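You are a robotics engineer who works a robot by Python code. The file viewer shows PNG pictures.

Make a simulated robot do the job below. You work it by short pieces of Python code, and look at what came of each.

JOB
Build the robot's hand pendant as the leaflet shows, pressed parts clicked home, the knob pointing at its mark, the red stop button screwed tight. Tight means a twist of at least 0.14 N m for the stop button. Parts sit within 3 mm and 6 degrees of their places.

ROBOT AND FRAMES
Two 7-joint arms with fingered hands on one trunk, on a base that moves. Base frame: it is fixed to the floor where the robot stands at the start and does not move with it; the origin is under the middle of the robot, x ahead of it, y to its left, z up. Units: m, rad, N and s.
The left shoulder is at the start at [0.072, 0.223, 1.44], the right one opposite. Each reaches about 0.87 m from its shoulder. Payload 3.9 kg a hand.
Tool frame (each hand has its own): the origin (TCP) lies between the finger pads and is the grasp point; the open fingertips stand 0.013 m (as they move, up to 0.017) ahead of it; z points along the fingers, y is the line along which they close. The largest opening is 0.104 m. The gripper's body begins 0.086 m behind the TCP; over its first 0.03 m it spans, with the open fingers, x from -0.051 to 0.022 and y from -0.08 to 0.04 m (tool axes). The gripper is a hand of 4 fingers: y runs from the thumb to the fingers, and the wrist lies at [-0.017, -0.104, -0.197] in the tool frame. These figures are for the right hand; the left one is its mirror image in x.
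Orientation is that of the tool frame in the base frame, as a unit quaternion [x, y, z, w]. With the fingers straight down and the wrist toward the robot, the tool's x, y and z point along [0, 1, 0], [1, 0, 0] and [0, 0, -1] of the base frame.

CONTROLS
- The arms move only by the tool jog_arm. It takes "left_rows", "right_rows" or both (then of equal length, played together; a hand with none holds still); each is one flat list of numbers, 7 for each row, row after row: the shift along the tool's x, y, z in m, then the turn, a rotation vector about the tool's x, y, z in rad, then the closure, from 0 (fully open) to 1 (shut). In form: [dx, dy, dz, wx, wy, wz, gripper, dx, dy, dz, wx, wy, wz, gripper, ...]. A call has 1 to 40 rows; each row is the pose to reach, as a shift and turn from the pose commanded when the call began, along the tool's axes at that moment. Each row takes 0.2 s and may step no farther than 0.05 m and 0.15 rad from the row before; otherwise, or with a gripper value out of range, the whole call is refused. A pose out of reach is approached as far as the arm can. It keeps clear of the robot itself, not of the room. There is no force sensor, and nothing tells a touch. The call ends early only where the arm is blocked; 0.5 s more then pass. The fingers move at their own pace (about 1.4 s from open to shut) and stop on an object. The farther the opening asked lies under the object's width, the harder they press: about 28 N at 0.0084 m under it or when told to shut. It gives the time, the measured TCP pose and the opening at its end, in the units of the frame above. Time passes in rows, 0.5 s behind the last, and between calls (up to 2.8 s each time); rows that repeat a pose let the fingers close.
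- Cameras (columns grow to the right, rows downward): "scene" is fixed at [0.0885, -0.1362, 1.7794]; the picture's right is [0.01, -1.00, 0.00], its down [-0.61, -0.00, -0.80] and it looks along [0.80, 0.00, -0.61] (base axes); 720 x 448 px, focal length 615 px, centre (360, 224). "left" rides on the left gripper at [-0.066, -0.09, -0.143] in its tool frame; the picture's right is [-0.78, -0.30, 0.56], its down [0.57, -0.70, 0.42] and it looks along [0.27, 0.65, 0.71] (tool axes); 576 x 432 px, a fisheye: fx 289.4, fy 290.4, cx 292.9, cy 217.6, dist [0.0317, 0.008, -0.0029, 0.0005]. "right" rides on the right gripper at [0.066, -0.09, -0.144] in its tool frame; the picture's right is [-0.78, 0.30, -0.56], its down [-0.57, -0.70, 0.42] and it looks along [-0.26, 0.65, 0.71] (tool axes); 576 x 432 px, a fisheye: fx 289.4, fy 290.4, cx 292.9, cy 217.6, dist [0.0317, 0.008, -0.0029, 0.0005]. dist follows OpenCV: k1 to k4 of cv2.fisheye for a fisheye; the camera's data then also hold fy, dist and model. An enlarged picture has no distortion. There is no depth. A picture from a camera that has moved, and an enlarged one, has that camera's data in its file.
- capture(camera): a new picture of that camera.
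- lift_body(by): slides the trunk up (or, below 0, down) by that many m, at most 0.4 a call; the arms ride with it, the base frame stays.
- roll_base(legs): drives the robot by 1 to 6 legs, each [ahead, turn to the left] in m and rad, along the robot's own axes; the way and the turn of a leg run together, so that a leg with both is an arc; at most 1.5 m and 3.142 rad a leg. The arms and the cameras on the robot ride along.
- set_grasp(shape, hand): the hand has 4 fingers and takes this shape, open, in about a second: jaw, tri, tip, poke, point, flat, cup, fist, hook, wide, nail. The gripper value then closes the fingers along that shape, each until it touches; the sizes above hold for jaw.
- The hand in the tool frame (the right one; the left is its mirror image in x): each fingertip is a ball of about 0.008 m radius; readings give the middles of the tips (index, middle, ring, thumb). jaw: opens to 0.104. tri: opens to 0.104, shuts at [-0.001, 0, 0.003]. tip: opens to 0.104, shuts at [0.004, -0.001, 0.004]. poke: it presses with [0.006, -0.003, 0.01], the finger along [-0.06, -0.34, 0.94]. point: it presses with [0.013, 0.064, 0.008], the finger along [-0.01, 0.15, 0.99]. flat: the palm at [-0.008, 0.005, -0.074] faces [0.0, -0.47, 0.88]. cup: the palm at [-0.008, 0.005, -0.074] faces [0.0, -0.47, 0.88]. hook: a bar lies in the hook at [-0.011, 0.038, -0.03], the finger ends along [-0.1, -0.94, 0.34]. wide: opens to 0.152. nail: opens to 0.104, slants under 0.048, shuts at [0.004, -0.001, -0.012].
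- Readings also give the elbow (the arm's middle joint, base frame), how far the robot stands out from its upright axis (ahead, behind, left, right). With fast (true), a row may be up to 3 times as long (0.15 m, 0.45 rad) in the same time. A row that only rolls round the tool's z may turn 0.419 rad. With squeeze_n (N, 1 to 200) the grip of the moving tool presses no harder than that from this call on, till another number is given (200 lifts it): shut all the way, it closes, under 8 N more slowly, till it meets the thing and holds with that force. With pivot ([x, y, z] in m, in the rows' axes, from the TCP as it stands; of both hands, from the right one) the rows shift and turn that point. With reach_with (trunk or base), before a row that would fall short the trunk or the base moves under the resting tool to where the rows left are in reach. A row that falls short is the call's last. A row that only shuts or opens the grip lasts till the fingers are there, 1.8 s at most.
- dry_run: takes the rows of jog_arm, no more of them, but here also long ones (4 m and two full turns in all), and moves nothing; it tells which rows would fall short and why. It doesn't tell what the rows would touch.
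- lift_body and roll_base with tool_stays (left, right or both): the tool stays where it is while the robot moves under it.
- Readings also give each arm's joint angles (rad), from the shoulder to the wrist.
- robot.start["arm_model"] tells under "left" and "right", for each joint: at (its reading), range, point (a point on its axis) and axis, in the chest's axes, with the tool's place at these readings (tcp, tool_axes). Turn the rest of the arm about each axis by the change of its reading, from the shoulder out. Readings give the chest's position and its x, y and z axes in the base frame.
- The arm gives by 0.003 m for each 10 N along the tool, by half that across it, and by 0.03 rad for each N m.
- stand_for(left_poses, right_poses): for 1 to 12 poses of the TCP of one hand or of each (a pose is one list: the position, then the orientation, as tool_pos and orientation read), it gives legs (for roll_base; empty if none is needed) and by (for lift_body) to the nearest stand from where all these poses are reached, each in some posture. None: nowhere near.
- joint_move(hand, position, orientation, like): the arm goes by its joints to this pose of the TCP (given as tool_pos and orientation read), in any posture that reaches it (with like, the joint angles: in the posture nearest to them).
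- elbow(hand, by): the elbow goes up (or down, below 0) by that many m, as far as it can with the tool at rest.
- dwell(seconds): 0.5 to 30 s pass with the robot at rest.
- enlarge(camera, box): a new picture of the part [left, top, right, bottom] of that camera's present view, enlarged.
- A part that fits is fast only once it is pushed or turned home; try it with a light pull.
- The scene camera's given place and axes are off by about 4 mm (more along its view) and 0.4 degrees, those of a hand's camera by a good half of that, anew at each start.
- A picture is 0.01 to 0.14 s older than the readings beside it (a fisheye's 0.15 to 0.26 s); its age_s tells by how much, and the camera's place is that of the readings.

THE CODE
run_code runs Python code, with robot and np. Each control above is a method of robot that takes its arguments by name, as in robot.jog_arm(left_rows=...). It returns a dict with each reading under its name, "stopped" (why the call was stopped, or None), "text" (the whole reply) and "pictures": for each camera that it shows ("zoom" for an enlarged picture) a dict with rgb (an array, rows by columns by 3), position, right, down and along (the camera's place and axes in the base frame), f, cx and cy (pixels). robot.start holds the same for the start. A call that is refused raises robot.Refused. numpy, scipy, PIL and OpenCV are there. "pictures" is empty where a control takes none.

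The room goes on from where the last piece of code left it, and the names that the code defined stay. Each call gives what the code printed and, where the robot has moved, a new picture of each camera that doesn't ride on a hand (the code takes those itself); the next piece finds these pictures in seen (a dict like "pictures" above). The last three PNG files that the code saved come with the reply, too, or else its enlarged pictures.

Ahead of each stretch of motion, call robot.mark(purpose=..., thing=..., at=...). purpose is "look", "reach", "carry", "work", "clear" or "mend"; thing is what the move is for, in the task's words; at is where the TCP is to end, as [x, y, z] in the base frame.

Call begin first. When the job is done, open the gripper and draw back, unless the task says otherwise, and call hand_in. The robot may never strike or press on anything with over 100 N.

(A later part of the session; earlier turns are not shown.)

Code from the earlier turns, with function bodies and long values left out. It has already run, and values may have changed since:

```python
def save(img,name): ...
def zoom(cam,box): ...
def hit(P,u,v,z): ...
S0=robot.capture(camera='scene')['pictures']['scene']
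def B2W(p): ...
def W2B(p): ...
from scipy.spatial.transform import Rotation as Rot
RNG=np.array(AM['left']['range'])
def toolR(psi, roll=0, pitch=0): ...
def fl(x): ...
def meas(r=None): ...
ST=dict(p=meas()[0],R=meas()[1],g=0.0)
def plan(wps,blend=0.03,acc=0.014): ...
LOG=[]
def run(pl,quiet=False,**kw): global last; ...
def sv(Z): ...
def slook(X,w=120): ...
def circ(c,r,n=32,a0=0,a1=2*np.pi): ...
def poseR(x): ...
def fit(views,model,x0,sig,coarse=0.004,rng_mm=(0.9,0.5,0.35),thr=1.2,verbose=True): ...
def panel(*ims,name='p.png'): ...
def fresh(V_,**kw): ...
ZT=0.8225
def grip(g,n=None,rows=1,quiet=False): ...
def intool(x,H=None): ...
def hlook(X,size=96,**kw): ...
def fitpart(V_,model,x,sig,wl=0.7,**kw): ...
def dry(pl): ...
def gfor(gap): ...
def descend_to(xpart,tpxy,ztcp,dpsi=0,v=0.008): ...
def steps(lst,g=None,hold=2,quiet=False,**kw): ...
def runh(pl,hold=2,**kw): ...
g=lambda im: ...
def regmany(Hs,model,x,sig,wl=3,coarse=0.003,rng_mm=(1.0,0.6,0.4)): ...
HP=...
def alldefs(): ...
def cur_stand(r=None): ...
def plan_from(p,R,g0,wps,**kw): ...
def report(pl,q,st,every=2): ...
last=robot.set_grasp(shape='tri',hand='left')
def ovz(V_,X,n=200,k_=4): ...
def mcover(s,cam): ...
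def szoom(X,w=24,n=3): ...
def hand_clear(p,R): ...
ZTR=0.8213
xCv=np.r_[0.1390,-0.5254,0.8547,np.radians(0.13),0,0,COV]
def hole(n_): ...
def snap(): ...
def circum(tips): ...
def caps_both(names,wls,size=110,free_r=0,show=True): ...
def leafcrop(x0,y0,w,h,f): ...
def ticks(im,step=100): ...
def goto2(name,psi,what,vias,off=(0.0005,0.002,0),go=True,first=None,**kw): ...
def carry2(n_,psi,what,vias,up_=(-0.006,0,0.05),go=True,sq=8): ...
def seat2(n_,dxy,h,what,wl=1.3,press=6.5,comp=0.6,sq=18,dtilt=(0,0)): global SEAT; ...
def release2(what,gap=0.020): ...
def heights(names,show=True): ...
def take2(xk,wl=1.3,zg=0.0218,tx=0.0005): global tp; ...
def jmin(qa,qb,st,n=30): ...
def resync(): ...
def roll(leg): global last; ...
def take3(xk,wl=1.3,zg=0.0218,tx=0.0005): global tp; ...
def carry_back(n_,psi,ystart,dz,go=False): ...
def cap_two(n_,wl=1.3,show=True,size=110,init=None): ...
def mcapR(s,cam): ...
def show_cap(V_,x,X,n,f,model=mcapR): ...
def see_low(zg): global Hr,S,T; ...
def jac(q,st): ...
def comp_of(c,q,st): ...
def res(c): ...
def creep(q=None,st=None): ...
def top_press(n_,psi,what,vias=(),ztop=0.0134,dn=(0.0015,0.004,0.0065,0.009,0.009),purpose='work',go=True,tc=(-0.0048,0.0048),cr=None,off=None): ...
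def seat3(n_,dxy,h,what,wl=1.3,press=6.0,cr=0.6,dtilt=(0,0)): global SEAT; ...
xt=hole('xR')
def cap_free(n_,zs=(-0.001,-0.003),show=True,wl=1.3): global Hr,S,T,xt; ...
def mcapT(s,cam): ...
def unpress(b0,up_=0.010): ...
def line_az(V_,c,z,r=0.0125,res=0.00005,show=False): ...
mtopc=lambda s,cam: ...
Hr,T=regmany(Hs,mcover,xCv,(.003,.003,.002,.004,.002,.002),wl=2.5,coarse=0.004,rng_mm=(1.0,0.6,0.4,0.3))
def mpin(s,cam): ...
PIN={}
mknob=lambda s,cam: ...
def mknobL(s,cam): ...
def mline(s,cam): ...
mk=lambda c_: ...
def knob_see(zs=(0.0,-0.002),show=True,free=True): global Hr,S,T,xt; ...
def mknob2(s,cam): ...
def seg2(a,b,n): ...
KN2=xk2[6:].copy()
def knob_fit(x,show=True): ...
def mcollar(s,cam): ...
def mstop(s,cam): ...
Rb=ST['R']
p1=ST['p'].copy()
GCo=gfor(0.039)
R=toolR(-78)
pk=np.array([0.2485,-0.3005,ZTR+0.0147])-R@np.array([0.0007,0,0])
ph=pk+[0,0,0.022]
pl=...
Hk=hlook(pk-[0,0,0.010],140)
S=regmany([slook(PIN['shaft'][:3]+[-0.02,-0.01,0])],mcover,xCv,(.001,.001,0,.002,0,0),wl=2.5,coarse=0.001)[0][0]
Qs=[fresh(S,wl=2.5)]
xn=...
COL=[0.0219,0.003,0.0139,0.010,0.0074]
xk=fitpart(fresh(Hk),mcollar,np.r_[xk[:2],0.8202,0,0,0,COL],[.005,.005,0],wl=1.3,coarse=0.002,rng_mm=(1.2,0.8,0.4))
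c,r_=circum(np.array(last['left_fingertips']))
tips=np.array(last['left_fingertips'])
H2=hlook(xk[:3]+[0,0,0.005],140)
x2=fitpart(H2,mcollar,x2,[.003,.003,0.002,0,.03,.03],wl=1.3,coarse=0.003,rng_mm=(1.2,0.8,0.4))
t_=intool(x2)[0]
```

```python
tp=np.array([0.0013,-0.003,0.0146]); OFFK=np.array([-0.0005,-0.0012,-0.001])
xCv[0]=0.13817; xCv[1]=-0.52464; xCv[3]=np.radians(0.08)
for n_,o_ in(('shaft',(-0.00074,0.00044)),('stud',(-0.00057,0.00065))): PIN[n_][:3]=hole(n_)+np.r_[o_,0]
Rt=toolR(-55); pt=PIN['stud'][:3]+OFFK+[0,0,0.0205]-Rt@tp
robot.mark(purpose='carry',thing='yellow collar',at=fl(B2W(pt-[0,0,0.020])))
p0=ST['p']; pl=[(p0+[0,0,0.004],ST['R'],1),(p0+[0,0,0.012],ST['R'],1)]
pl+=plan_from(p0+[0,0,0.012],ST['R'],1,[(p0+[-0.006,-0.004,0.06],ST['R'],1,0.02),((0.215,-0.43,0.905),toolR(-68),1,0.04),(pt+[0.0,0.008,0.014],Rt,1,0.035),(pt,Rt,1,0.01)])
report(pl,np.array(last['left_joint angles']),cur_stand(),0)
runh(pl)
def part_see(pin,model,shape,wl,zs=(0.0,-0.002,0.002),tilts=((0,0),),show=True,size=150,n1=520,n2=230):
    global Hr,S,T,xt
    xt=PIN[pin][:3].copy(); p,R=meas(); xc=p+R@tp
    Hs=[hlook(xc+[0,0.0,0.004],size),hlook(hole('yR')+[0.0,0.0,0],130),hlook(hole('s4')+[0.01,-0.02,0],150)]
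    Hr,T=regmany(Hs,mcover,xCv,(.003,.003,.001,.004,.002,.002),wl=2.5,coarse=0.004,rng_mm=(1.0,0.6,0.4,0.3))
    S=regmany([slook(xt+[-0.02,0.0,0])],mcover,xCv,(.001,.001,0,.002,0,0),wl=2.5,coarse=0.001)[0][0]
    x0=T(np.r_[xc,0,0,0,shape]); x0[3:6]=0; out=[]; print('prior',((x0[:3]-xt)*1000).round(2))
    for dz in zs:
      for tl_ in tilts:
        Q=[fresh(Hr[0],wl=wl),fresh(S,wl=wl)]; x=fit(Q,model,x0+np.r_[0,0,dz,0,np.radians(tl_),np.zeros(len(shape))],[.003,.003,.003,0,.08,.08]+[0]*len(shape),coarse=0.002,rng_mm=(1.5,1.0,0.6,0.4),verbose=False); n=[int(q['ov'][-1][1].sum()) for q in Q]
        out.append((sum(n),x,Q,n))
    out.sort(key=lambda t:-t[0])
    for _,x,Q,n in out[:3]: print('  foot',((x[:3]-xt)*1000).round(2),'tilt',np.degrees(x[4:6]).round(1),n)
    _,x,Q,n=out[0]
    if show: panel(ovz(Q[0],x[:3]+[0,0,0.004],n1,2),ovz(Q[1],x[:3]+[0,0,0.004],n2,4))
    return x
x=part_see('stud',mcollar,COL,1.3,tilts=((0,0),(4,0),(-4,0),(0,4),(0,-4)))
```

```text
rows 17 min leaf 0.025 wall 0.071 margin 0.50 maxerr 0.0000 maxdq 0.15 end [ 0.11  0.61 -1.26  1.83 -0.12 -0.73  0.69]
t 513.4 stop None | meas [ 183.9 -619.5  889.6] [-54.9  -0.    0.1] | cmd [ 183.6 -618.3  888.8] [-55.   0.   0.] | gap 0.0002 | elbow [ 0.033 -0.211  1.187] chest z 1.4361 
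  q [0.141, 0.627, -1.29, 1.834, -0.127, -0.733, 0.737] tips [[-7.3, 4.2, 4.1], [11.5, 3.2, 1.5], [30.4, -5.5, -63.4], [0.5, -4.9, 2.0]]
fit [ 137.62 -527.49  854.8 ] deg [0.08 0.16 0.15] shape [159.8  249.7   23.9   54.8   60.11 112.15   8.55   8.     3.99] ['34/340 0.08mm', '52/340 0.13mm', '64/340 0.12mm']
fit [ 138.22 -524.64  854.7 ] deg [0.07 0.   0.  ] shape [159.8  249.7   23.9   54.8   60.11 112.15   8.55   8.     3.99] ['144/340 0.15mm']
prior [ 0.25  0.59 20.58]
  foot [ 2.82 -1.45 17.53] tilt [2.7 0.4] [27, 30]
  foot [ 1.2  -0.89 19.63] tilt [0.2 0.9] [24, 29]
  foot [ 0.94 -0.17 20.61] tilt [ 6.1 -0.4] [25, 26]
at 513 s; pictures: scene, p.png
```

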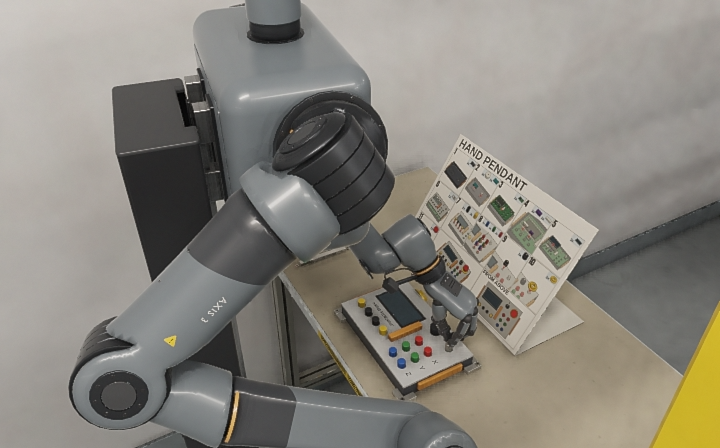

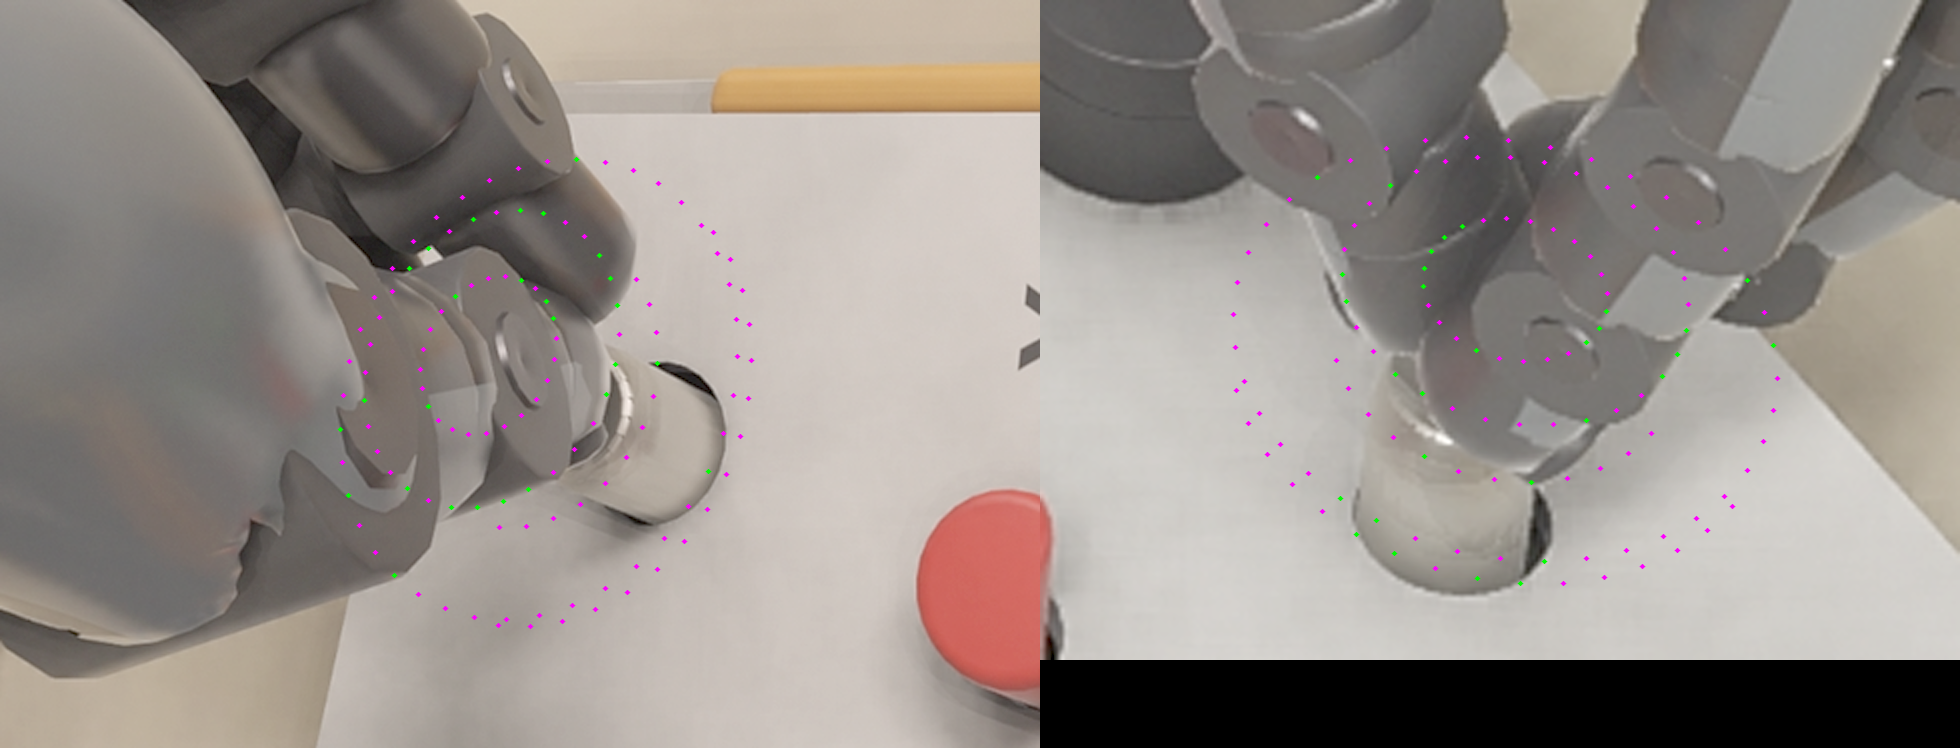

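```python
DD=alldefs()
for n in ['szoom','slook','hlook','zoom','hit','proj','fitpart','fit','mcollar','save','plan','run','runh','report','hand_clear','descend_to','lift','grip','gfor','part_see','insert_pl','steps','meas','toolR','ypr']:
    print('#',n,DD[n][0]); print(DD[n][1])
```

```text
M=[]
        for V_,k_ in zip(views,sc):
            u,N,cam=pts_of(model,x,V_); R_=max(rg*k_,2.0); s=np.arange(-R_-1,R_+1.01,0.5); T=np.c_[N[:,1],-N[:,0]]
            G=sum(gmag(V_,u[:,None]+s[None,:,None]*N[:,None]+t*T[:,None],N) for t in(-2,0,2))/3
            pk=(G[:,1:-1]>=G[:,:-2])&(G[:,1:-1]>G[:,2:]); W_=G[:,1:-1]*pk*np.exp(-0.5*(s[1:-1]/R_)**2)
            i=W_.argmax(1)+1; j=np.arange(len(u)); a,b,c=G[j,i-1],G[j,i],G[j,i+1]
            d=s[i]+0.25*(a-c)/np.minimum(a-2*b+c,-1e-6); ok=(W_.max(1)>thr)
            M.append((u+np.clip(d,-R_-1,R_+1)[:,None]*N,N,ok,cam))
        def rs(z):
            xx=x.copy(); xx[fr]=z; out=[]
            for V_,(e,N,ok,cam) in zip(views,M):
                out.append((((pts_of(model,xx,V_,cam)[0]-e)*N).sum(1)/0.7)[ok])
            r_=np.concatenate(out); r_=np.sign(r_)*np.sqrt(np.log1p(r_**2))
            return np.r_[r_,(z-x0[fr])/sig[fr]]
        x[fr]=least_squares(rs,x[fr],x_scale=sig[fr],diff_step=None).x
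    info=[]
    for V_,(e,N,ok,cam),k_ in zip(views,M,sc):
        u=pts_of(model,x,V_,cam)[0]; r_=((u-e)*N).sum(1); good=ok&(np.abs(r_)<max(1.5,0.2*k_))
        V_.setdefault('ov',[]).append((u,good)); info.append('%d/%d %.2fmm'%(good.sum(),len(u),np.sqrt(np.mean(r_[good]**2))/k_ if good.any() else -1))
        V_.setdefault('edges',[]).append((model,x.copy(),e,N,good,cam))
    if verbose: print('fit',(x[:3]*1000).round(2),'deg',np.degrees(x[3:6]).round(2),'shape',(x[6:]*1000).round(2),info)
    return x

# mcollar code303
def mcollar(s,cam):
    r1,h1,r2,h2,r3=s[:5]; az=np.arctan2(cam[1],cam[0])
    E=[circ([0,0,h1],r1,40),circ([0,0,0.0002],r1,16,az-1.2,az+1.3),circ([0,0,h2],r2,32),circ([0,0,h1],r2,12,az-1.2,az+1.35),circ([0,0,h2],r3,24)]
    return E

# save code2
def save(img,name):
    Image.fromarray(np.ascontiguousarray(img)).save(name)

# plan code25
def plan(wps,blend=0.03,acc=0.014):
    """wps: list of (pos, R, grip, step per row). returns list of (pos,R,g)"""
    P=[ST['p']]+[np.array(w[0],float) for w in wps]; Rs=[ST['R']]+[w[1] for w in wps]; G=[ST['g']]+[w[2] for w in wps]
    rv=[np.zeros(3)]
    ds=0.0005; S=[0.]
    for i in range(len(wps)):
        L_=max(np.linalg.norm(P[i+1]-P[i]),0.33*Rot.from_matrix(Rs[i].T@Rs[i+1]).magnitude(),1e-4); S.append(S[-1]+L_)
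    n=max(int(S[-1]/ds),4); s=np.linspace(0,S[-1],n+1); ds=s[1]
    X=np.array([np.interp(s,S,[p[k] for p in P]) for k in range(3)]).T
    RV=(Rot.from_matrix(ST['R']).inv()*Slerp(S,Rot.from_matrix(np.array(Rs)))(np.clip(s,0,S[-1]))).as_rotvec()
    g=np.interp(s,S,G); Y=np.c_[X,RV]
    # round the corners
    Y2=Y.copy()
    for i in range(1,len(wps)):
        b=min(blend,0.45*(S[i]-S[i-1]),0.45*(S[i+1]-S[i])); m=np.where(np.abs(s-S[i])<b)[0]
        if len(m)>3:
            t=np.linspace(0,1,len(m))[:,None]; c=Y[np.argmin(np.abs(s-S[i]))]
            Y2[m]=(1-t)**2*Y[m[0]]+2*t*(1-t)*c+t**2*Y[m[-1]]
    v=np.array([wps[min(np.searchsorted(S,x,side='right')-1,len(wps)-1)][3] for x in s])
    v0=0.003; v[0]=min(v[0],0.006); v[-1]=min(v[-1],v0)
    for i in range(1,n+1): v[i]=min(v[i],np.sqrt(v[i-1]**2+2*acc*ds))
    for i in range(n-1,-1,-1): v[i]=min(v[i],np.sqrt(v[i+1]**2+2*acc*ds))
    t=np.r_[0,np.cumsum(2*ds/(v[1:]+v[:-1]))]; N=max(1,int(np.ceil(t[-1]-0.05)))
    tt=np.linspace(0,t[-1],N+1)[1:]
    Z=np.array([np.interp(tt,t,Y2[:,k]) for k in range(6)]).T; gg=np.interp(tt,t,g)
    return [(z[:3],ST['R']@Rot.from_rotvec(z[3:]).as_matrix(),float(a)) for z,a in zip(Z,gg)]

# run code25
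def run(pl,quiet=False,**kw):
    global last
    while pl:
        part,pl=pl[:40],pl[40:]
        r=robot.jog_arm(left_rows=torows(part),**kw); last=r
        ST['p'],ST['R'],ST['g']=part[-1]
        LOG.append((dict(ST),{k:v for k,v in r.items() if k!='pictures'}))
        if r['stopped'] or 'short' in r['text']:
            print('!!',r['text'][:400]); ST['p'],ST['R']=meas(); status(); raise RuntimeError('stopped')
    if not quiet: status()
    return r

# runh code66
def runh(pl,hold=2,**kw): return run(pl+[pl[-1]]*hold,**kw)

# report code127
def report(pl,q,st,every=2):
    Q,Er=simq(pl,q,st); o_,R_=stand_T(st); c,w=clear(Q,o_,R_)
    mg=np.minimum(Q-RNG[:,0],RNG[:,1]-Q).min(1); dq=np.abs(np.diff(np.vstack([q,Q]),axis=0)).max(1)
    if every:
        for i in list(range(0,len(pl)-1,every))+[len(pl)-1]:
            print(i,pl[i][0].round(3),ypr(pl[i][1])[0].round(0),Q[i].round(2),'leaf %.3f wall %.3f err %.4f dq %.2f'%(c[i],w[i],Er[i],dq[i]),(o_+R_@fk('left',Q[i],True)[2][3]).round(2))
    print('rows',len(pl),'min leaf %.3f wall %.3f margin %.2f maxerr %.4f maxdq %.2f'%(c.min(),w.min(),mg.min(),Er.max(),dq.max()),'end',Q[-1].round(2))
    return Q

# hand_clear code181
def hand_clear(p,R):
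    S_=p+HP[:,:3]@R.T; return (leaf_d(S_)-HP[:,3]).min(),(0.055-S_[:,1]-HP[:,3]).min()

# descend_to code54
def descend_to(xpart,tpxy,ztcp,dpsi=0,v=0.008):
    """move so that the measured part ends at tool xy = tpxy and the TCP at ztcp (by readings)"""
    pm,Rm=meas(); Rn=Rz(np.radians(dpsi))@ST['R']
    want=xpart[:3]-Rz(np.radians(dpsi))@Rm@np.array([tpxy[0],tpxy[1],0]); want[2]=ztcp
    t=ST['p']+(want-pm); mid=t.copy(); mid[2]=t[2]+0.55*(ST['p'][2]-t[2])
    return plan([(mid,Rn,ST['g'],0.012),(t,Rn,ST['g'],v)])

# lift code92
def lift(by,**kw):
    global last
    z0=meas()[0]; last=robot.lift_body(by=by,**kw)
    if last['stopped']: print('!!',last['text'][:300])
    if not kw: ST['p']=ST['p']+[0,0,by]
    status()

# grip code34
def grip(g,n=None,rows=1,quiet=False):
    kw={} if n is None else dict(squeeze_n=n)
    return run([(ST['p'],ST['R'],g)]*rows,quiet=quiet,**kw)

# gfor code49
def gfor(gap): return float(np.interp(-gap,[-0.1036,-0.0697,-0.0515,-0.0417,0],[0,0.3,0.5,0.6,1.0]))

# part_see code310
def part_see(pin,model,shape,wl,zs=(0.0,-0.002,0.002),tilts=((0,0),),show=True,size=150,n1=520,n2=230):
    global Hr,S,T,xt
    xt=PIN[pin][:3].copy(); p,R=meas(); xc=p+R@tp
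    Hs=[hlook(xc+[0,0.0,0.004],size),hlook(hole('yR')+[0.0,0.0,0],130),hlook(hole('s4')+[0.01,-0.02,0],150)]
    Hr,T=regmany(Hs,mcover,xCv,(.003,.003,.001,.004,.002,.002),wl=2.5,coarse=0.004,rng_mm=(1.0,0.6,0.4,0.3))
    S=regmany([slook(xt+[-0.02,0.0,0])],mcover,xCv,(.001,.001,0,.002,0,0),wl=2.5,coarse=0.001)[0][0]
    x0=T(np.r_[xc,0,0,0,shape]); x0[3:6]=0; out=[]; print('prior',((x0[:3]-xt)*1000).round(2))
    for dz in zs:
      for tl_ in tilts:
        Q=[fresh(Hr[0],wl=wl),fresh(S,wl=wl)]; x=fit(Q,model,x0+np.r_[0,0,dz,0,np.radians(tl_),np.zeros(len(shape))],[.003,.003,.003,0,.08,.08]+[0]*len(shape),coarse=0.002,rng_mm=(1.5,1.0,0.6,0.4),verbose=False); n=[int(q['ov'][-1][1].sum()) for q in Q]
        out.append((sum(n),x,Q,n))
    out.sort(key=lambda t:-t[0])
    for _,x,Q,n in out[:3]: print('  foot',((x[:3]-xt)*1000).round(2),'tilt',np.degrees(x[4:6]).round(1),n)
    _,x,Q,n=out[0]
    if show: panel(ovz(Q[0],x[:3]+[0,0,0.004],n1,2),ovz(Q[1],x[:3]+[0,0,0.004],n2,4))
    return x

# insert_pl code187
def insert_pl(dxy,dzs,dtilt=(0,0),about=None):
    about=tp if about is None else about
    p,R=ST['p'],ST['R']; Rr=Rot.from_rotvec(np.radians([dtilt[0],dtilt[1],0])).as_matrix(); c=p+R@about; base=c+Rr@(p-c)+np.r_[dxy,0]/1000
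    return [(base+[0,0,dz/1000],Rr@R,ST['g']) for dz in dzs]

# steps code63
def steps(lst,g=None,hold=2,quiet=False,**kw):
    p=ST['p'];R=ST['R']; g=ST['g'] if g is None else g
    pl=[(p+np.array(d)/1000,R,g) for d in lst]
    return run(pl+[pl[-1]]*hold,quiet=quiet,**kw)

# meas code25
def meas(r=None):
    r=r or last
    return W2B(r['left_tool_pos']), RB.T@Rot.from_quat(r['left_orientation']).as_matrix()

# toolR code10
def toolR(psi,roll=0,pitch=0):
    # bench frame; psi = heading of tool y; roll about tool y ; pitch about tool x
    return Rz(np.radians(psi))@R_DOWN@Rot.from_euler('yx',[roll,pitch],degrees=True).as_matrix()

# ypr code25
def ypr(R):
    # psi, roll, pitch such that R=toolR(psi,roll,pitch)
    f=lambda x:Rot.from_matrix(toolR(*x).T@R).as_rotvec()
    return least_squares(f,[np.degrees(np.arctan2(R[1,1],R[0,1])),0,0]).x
at 513 s; pictures: none, as the robot has not moved
```

```python
r=robot.capture(camera='scene'); SC=r['pictures']['scene']; save(SC['rgb'],'sc.png')
r=robot.enlarge(camera='scene',box=[362,252,482,332]); Z=r['pictures']['zoom']; save(Z['rgb'],'z.png')
r=robot.capture(camera='left'); HC=r['pictures']['left']; save(HC['rgb'],'h.png')
```

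```text
at 513 s; pictures: sc.png, z.png, h.png
```

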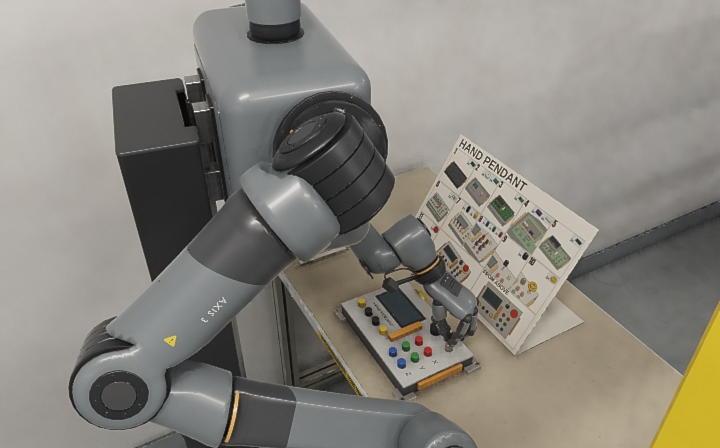

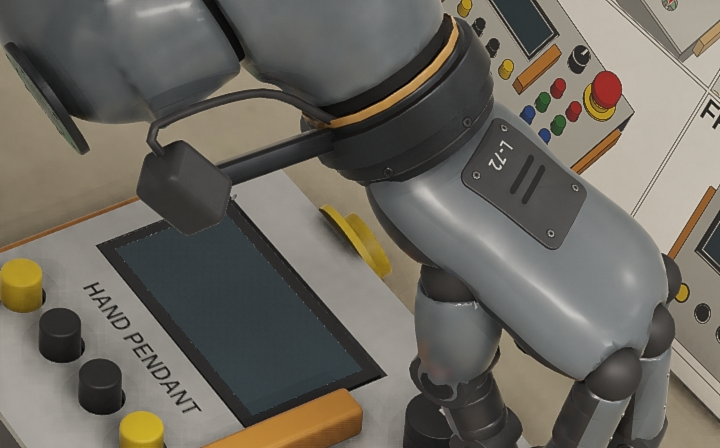

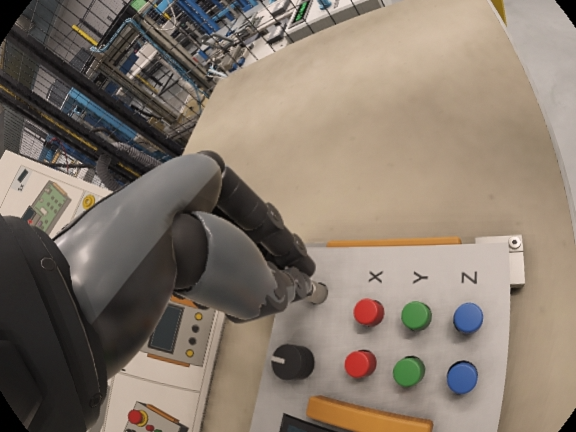

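```python
ims=[zoom('scene',[407,281,437,302])['rgb'].astype(float) for _ in range(4)]
im=np.mean(ims,0).astype(np.uint8); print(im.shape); save(g(im),'z.png')
S=slook([0.235,-0.46,0.84],100)
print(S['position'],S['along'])
for z in (0.8225,0.84,0.8547,0.866):
    print(z,[hit(sv(S0),u,v,z).round(4) for u,v in [(415.7,286.5),(427,298),(421,292)]])
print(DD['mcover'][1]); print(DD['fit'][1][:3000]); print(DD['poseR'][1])
```

```text
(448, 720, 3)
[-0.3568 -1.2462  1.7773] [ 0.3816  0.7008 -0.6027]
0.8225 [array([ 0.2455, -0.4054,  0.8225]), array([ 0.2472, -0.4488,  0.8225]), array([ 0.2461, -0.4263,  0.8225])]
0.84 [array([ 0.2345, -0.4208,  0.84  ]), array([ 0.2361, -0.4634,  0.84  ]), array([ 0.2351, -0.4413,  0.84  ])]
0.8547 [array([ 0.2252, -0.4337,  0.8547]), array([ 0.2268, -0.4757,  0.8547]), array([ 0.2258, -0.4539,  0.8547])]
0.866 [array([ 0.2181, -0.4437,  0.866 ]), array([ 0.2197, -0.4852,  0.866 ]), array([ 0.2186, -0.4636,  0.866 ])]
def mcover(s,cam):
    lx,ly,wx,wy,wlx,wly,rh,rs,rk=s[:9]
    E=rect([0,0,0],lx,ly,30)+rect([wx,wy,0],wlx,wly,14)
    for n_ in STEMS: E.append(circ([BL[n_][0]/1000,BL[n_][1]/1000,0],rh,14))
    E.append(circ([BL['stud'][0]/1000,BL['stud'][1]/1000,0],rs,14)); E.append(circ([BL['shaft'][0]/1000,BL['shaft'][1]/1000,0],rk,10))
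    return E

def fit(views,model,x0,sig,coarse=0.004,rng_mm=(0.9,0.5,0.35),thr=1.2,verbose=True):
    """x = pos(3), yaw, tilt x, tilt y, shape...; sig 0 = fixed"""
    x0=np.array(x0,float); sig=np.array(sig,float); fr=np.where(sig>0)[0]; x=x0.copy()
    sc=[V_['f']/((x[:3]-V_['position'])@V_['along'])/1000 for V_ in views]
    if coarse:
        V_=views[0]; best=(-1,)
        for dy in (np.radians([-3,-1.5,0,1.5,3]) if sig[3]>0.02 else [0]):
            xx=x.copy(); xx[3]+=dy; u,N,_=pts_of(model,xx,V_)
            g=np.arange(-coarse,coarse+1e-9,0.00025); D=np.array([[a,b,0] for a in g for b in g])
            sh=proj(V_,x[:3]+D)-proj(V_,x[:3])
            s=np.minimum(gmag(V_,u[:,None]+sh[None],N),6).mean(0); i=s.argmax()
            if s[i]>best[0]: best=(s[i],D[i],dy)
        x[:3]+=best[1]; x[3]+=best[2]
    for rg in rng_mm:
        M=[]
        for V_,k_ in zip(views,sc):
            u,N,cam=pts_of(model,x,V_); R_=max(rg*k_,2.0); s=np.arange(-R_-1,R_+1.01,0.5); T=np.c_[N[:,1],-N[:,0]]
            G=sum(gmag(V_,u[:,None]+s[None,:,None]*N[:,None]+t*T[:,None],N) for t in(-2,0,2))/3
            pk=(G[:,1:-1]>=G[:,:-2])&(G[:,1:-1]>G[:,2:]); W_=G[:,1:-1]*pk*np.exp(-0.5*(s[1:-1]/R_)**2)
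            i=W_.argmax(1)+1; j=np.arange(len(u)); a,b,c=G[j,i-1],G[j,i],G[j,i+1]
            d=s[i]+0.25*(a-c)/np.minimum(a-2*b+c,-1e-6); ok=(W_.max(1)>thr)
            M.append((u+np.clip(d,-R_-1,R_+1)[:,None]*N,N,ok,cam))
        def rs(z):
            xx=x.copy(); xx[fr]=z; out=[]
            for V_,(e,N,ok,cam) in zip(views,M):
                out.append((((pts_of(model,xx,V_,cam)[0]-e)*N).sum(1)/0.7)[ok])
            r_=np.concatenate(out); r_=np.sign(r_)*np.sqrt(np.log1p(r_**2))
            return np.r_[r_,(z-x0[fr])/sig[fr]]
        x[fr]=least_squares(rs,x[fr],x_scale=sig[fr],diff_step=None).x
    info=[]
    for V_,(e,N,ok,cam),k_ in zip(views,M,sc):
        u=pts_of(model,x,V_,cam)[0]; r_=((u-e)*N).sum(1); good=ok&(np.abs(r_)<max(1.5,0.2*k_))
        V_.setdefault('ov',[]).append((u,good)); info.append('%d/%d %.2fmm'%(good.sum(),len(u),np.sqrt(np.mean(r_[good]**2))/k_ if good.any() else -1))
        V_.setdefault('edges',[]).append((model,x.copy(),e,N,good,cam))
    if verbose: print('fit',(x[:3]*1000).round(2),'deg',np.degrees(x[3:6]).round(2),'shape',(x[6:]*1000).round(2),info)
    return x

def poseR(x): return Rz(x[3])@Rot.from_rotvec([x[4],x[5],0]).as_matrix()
at 513 s; pictures: z.png
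```

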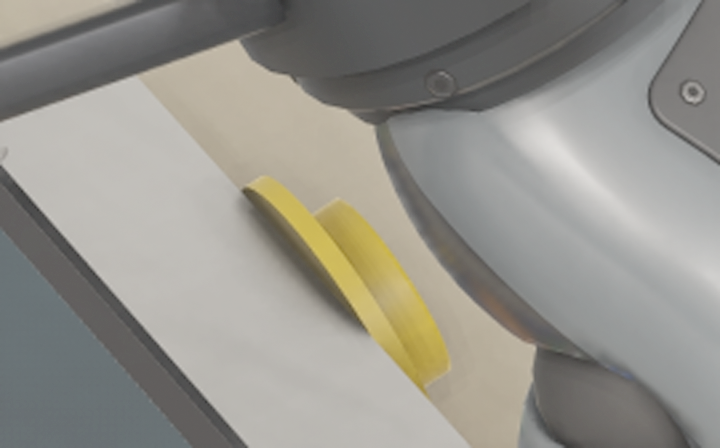

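```python
S=regmany([slook([0.20,-0.47,0.85],120)],mcover,xCv,(.002,.002,0,.004,0,0),wl=2.5,coarse=0.002)[0][0]
print('cover',xCv[:8]*1000)
def mcol2(s,cam):
    r1,h1,r2,h2,r3=s[:5]; az=np.arctan2(cam[1],cam[0])
    E=[circ([0,0,h1],r1,24,az-1.5,az+1.5),circ([0,0,0.0],r1,30,az-1.5,az+1.5),circ([0,0,h2],r2,20,az-1.5,az+1.5)]
    return E
out=[]
for th in (24,28,32):
  for yc in (-0.452,-0.456,-0.460):
    t=np.radians(th); xb=0.218+0.0322*np.tan(t); c=np.array([xb-0.0219*np.sin(t),yc,ZT+0.0219*np.cos(t)])
    x0=np.r_[c,0,0,np.pi/2-t,COL]
    Q=fresh(S,wl=0.8); x=fit([Q],mcol2,x0,[.003,.004,.0005,0.05,0,.08]+[0]*5,coarse=0.002,rng_mm=(1.5,1,0.6,0.4),verbose=False)
    out.append((int(Q['ov'][-1][1].sum()),x,Q))
out.sort(key=lambda t:-t[0])
for n_,x,Q in out[:5]: print(n_,(x[:3]*1000).round(1),np.degrees(x[3:6]).round(1))
xL=out[0][1]; panel(ovz(out[0][2],xL[:3],160,6))
print(last.keys())
print(last['text'])
for st_,r_ in LOG:
    pass
print(len(LOG))
```

```text
fit [ 138.2  -524.79  854.7 ] deg [0.1 0.  0. ] shape [159.8  249.7   23.9   54.8   60.11 112.15   8.55   8.     3.99] ['122/340 0.18mm']
cover [ 138.17   -524.64    854.7       1.3963    0.        0.      159.8     249.7   ]
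54 [ 221.8 -456.4  842.4] [-1.6  0.  71.5]
54 [ 221.8 -456.5  842.5] [-1.6  0.  71.5]
54 [ 221.8 -456.6  842.5] [-1.6  0.  71.5]
44 [ 227.6 -457.6  841.8] [-4.5  0.  58.3]
43 [ 227.3 -456.   841.9] [-4.1  0.  59.1]
dict_keys(['stopped', 'text', 'time_s', 'left_tool_pos', 'left_orientation', 'left_finger_gap', 'left_shape', 'left_fingertips', 'left_joint angles', 'left_elbow', 'right_tool_pos', 'right_orientation', 'right_finger_gap', 'right_shape', 'right_fingertips', 'right_joint angles', 'right_elbow', "left joints allow a turn about the tool's z of", 'trunk travel left (down, up)', 'robot x, y, heading', 'stands out', 'chest position', 'chest axes', 'pictures'])
time_s: 513.4
left_tool_pos: [0.8972, -0.3058, 0.8896]
left_orientation: [0.975, -0.224, 0.0, -0.001]
left_finger_gap: 0.0002
left_shape: tri
left_fingertips: [[-0.0073, 0.0042, 0.0041], [0.0115, 0.0032, 0.0015], [0.0304, -0.0055, -0.0634], [0.0005, -0.0049, 0.002]]
left_joint angles: [0.141, 0.627, -1.29, 1.834, -0.127, -0.733, 0.737]
left_elbow: [1.1811, 0.0238, 1.1873]
right_tool_pos: [0.3592, -0.1423, 0.991]
right_orientation: [0.861, -0.205, -0.286, -0.367]
right_finger_gap: 0.1034
right_shape: jaw
right_fingertips: [[0.0112, 0.059, 0.0037], [-0.0113, 0.0605, 0.0038], [-0.036, 0.0599, 0.0007], [0.0, -0.0605, 0.001]]
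right_joint angles: [-1.059, 0.248, 0.061, 2.218, -0.269, -1.564, 0.473]
right_elbow: [0.4923, 0.1074, 1.2811]
left joints allow a turn about the tool's z of: [1.222, -1.571]
trunk travel left (down, up): [-0.889, 0.051]
robot x, y, heading: [0.7946, 0.0174, -1.233]
stands out: [0.395, 0.251, 0.437, 0.545]
chest position: [0.7952, 0.0162, 1.4361]
chest axes: [[0.3324, -0.9431, 0.0], [0.9431, 0.3324, 0.0001], [0.0, -0.0001, 1.0]]
233
at 513 s; pictures: p.png
```

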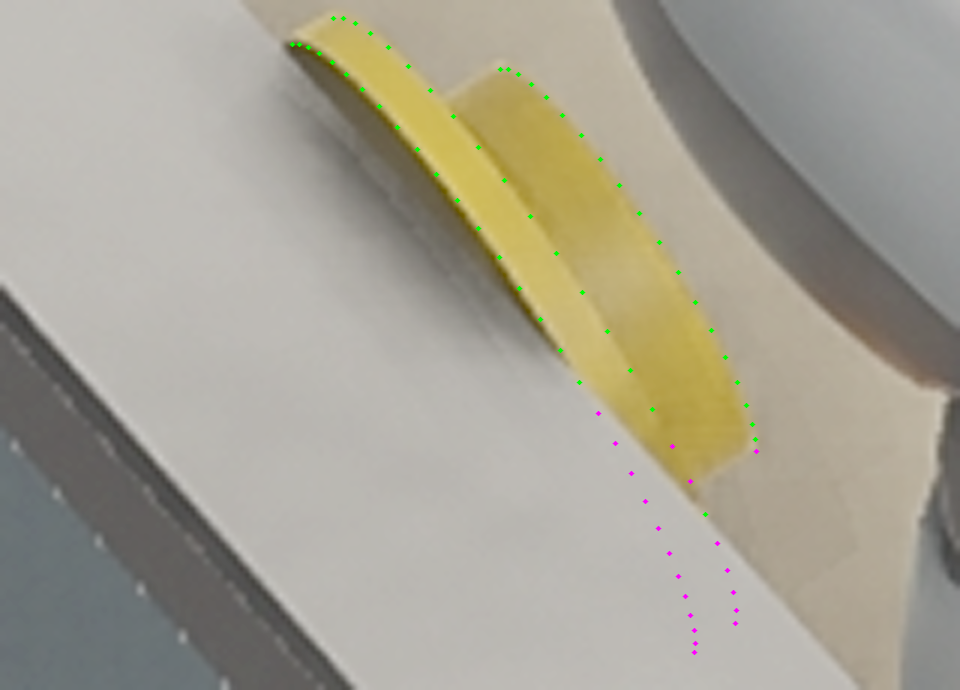

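```python
for st_,r_ in LOG:
    if r_['left_shape'] in('nail','tip'):
        print(r_['left_shape'],round(r_['time_s']),'g %.2f gap %.1f'%(st_['g'],r_['left_finger_gap']*1000),(np.array(r_['left_fingertips'])*1000).round(1).tolist(),(W2B(r_['left_tool_pos'])*1000).round(1))
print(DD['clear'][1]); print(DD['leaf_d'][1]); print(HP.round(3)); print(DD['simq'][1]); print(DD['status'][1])
```

```text
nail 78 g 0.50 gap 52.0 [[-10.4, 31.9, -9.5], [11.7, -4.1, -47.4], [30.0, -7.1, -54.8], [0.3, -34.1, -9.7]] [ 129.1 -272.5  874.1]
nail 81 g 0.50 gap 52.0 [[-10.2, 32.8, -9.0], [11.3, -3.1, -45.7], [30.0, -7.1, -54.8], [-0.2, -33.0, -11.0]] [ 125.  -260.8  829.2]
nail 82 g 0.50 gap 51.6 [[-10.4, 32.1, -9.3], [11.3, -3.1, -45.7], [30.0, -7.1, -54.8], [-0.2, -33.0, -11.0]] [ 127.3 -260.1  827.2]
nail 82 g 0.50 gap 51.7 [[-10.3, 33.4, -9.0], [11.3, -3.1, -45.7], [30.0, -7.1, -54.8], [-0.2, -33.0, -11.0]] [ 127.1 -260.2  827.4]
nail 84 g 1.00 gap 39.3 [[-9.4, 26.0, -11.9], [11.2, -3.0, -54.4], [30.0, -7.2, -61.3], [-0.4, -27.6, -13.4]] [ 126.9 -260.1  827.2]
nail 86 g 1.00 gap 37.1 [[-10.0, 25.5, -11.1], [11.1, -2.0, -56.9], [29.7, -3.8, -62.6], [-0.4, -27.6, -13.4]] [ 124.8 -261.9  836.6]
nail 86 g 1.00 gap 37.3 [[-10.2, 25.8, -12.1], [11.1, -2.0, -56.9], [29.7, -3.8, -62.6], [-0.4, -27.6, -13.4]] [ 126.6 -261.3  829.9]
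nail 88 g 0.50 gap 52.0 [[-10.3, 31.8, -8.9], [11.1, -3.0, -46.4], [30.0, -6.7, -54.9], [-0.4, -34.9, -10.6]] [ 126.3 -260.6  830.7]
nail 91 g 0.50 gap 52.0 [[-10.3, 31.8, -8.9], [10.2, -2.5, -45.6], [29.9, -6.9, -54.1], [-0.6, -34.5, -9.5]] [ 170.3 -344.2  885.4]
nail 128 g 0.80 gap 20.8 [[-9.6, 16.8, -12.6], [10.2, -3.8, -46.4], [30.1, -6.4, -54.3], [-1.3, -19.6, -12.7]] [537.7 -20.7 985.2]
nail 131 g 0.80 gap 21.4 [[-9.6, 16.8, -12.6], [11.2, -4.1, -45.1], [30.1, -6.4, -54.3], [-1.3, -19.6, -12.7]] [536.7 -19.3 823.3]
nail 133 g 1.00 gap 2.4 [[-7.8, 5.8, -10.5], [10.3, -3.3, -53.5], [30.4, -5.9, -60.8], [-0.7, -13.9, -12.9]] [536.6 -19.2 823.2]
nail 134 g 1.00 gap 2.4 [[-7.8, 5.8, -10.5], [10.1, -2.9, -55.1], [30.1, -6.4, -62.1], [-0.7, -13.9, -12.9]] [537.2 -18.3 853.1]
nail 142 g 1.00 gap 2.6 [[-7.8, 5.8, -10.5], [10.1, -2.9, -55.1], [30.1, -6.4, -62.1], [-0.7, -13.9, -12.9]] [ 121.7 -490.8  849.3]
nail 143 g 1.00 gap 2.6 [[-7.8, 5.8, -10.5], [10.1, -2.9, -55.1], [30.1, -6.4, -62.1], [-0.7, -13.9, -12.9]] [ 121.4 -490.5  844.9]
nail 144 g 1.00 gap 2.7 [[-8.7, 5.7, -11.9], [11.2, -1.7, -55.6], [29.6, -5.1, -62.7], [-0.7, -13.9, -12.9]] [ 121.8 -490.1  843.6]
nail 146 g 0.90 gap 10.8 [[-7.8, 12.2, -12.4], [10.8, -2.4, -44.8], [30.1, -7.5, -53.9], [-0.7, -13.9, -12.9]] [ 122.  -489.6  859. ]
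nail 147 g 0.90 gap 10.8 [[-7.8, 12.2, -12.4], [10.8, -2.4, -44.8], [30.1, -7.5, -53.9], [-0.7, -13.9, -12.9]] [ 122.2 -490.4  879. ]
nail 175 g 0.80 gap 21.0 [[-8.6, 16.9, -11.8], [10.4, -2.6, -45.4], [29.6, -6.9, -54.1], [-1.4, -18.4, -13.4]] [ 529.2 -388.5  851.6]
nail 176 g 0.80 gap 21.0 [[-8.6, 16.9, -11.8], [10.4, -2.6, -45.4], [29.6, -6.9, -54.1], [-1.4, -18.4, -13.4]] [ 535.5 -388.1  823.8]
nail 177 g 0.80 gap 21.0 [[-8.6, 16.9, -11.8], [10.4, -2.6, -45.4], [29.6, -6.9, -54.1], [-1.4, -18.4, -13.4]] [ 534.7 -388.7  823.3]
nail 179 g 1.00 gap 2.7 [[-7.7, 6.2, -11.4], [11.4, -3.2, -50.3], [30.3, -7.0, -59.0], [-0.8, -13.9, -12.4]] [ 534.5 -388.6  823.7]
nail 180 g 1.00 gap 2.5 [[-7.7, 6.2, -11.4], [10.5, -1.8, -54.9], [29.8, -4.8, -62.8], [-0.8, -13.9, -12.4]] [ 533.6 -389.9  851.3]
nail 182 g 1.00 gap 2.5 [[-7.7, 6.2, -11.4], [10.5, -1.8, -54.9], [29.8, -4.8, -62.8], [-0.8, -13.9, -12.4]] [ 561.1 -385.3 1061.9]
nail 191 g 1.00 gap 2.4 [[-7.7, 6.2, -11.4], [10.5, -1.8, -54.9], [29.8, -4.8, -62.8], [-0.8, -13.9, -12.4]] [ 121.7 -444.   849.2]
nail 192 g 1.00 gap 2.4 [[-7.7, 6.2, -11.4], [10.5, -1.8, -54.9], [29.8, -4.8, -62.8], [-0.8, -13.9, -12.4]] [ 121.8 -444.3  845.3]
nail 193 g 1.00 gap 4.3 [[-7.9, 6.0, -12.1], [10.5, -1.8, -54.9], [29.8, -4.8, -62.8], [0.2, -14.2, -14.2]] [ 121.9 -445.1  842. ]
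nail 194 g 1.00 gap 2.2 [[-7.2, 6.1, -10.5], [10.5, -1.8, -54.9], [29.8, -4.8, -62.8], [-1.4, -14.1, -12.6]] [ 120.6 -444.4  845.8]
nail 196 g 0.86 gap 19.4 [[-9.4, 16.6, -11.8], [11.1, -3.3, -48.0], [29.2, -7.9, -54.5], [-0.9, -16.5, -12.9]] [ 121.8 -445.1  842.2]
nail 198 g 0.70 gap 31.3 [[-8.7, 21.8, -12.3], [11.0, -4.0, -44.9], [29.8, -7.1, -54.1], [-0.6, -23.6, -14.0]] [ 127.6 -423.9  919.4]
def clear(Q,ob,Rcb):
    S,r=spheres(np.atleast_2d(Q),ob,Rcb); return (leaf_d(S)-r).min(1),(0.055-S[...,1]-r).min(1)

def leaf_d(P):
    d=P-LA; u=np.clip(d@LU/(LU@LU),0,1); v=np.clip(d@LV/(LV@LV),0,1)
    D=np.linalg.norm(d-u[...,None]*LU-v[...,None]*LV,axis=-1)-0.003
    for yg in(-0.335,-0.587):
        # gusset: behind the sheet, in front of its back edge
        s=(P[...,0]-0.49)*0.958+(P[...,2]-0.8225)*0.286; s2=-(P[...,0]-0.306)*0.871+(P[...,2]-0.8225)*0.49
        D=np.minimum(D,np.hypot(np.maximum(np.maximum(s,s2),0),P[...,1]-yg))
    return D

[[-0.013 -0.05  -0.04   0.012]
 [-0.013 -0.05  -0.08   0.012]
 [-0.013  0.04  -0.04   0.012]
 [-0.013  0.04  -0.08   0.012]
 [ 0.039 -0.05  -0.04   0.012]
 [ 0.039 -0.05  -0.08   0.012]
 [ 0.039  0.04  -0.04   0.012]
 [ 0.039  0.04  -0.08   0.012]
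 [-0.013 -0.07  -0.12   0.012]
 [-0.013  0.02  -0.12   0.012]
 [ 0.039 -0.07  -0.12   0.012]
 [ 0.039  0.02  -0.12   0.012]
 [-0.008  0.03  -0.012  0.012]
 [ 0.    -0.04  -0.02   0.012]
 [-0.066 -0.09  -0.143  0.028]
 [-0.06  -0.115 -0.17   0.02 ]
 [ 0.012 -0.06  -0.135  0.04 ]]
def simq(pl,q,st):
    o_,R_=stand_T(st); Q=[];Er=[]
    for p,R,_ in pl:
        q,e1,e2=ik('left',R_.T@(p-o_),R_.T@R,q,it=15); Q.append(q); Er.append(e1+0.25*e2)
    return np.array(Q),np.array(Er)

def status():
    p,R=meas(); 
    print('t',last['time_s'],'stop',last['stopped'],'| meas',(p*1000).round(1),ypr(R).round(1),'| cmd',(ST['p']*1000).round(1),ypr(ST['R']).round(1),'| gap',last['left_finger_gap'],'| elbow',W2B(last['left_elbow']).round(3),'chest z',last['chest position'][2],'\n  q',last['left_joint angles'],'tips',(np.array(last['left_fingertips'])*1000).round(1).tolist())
at 513 s; pictures: none, as the robot has not moved
```

```python
p,R=meas()
a=szoom(p+[0,0,0.006],36,4)
save(g(a),'a.png')
H=hlook(p+[0,0,0.004],90); save(g(H['rgb']),'b.png')
import glob,os
print(sorted(os.listdir('.'))[:80])
```

```text
['.link', '.mark', '.new', '.shown', 'Lc.png', 'Lp.png', 'Rc.png', 'Rp.png', 'Sc.png', 'Sp.png', 'a.png', 'b.png', 'f1.png', 'h.png', 'l.png', 'leaf.png', 'leaf_again.png', 'lr.png', 'mos.png', 'now.json', 'o.png', 'p.png', 'p1.png', 'p2.png', 'p3.png', 'pics', 'printed.txt', 'r.png', 's.png', 'sc.png', 'w.png', 'z.png', 'z1.png', 'z2.png']
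at 513 s; pictures: a.png, b.png
```

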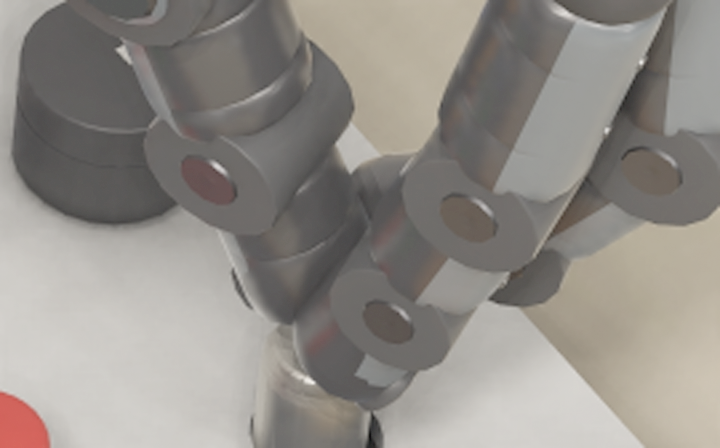

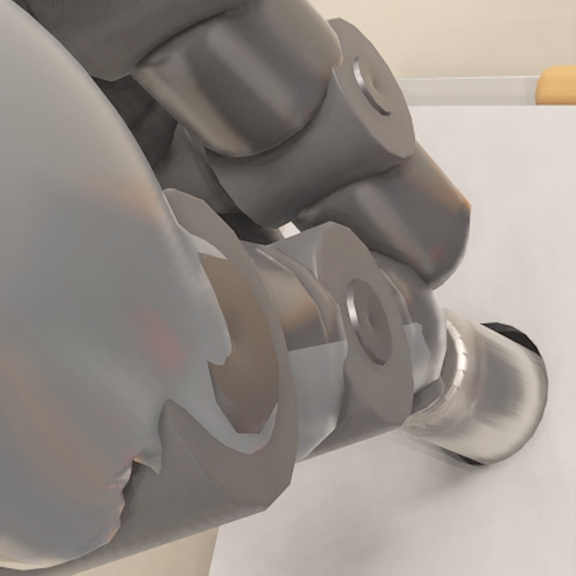

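```python
def leanpose(th,yc):
    t=np.radians(th); xe=xCv[0]+xCv[6]/2; xb=xe+(xCv[2]-ZT)*np.tan(t)
    return np.r_[xb-0.0219*np.sin(t),yc,ZT+0.0219*np.cos(t),0.0014,0,np.pi/2-t,COL]
for th in (16,17.5,19,20.5,22):
    Q=fresh(S,wl=0.8); x0=leanpose(th,-0.4562); x=fit([Q],mcol2,x0,[.0005,.004,0,0,0,0]+[0]*5,coarse=0.0,rng_mm=(1.5,1,0.6,0.4),verbose=True); print('   ',th,((x-x0)[:3]*1000).round(2))
Ry=lambda d:Rot.from_euler('y',d,degrees=True).as_matrix()
xL=leanpose(18.5,-0.456); nL=poseR(xL)[:,2]; PB=xL[:3]+0.0065*nL; print(PB,nL)
NT=np.array([-0.0048,-0.001,0.001])
q0=np.array(last['left_joint angles']); st0=cur_stand()
for t in (15,22,30,36,42):
    R=Ry(t)@toolR(-79); pg=PB-R@NT
    pl=plan([(ST['p']+[0.01,0.03,0.035],ST['R'],1,0.03),(pg-R[:,2]*0.075,R,1,0.03),(pg,R,1,0.02)])
    print(t,pg.round(4),np.round(hand_clear(pg,R),3),np.round(hand_clear(pg-R[:,2]*0.075,R),3)); report(pl,q0,st0,0)
print(RNG)
```

```text
fit [ 220.38 -457.31  843.55] deg [ 0.08  0.   74.  ] shape [21.9  3.  13.9 10.   7.4] ['49/74 0.25mm']
    16 [-0.88 -1.11  0.  ]
fit [ 220.88 -456.92  843.39] deg [ 0.08  0.   72.5 ] shape [21.9  3.  13.9 10.   7.4] ['57/74 0.22mm']
    17.5 [-0.76 -0.72  0.  ]
fit [ 221.39 -456.13  843.21] deg [ 0.08  0.   71.  ] shape [21.9  3.  13.9 10.   7.4] ['53/74 0.17mm']
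    19 [-0.64  0.07  0.  ]
fit [ 222.02 -454.6   843.01] deg [ 0.08  0.   69.5 ] shape [21.9  3.  13.9 10.   7.4] ['50/74 0.19mm']
    20.5 [-0.42  1.6   0.  ]
fit [ 222.54 -455.7   842.81] deg [ 0.08  0.   68.  ] shape [21.9  3.  13.9 10.   7.4] ['46/74 0.31mm']
    22 [-0.34  0.5   0.  ]
[ 0.2281 -0.456   0.8453] [0.9483 0.0013 0.3173]
15 [ 0.2331 -0.4561  0.845 ] [0.029 0.39 ] [0.047 0.39 ]
rows 13 min leaf 0.029 wall 0.119 margin 0.49 maxerr 0.0000 maxdq 0.58 end [ 0.81  0.98 -1.74  1.68  1.89 -0.29 -0.8 ]
22 [ 0.233  -0.4561  0.8444] [0.022 0.39 ] [0.032 0.39 ]
rows 13 min leaf 0.022 wall 0.126 margin 0.50 maxerr 0.0000 maxdq 0.52 end [ 0.73  0.94 -1.58  1.56  2.01 -0.5  -0.89]
30 [ 0.2328 -0.4561  0.8437] [0.016 0.39 ] [0.015 0.39 ]
rows 14 min leaf 0.010 wall 0.131 margin 0.50 maxerr 0.0000 maxdq 0.49 end [ 0.69  0.86 -1.47  1.4   2.09 -0.72 -0.93]
36 [ 0.2326 -0.4561  0.8433] [0.007 0.39 ] [-0.002  0.39 ]
rows 15 min leaf -0.013 wall 0.135 margin 0.51 maxerr 0.0000 maxdq 0.45 end [ 0.67  0.79 -1.41  1.27  2.14 -0.87 -0.95]
42 [ 0.2324 -0.4561  0.8428] [-0.005  0.39 ] [-0.013  0.39 ]
rows 16 min leaf -0.037 wall 0.137 margin 0.51 maxerr 0.0000 maxdq 0.45 end [ 0.67  0.7  -1.37  1.11  2.17 -1.02 -0.97]
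[[-1.1519  2.9671]
 [-0.4014  2.5656]
 [-2.5656  2.5656]
 [ 0.0349  2.5133]
 [-2.8623  2.8623]
 [-2.0071  2.0071]
 [-3.002   3.002 ]]
at 513 s; pictures: none, as the robot has not moved
```

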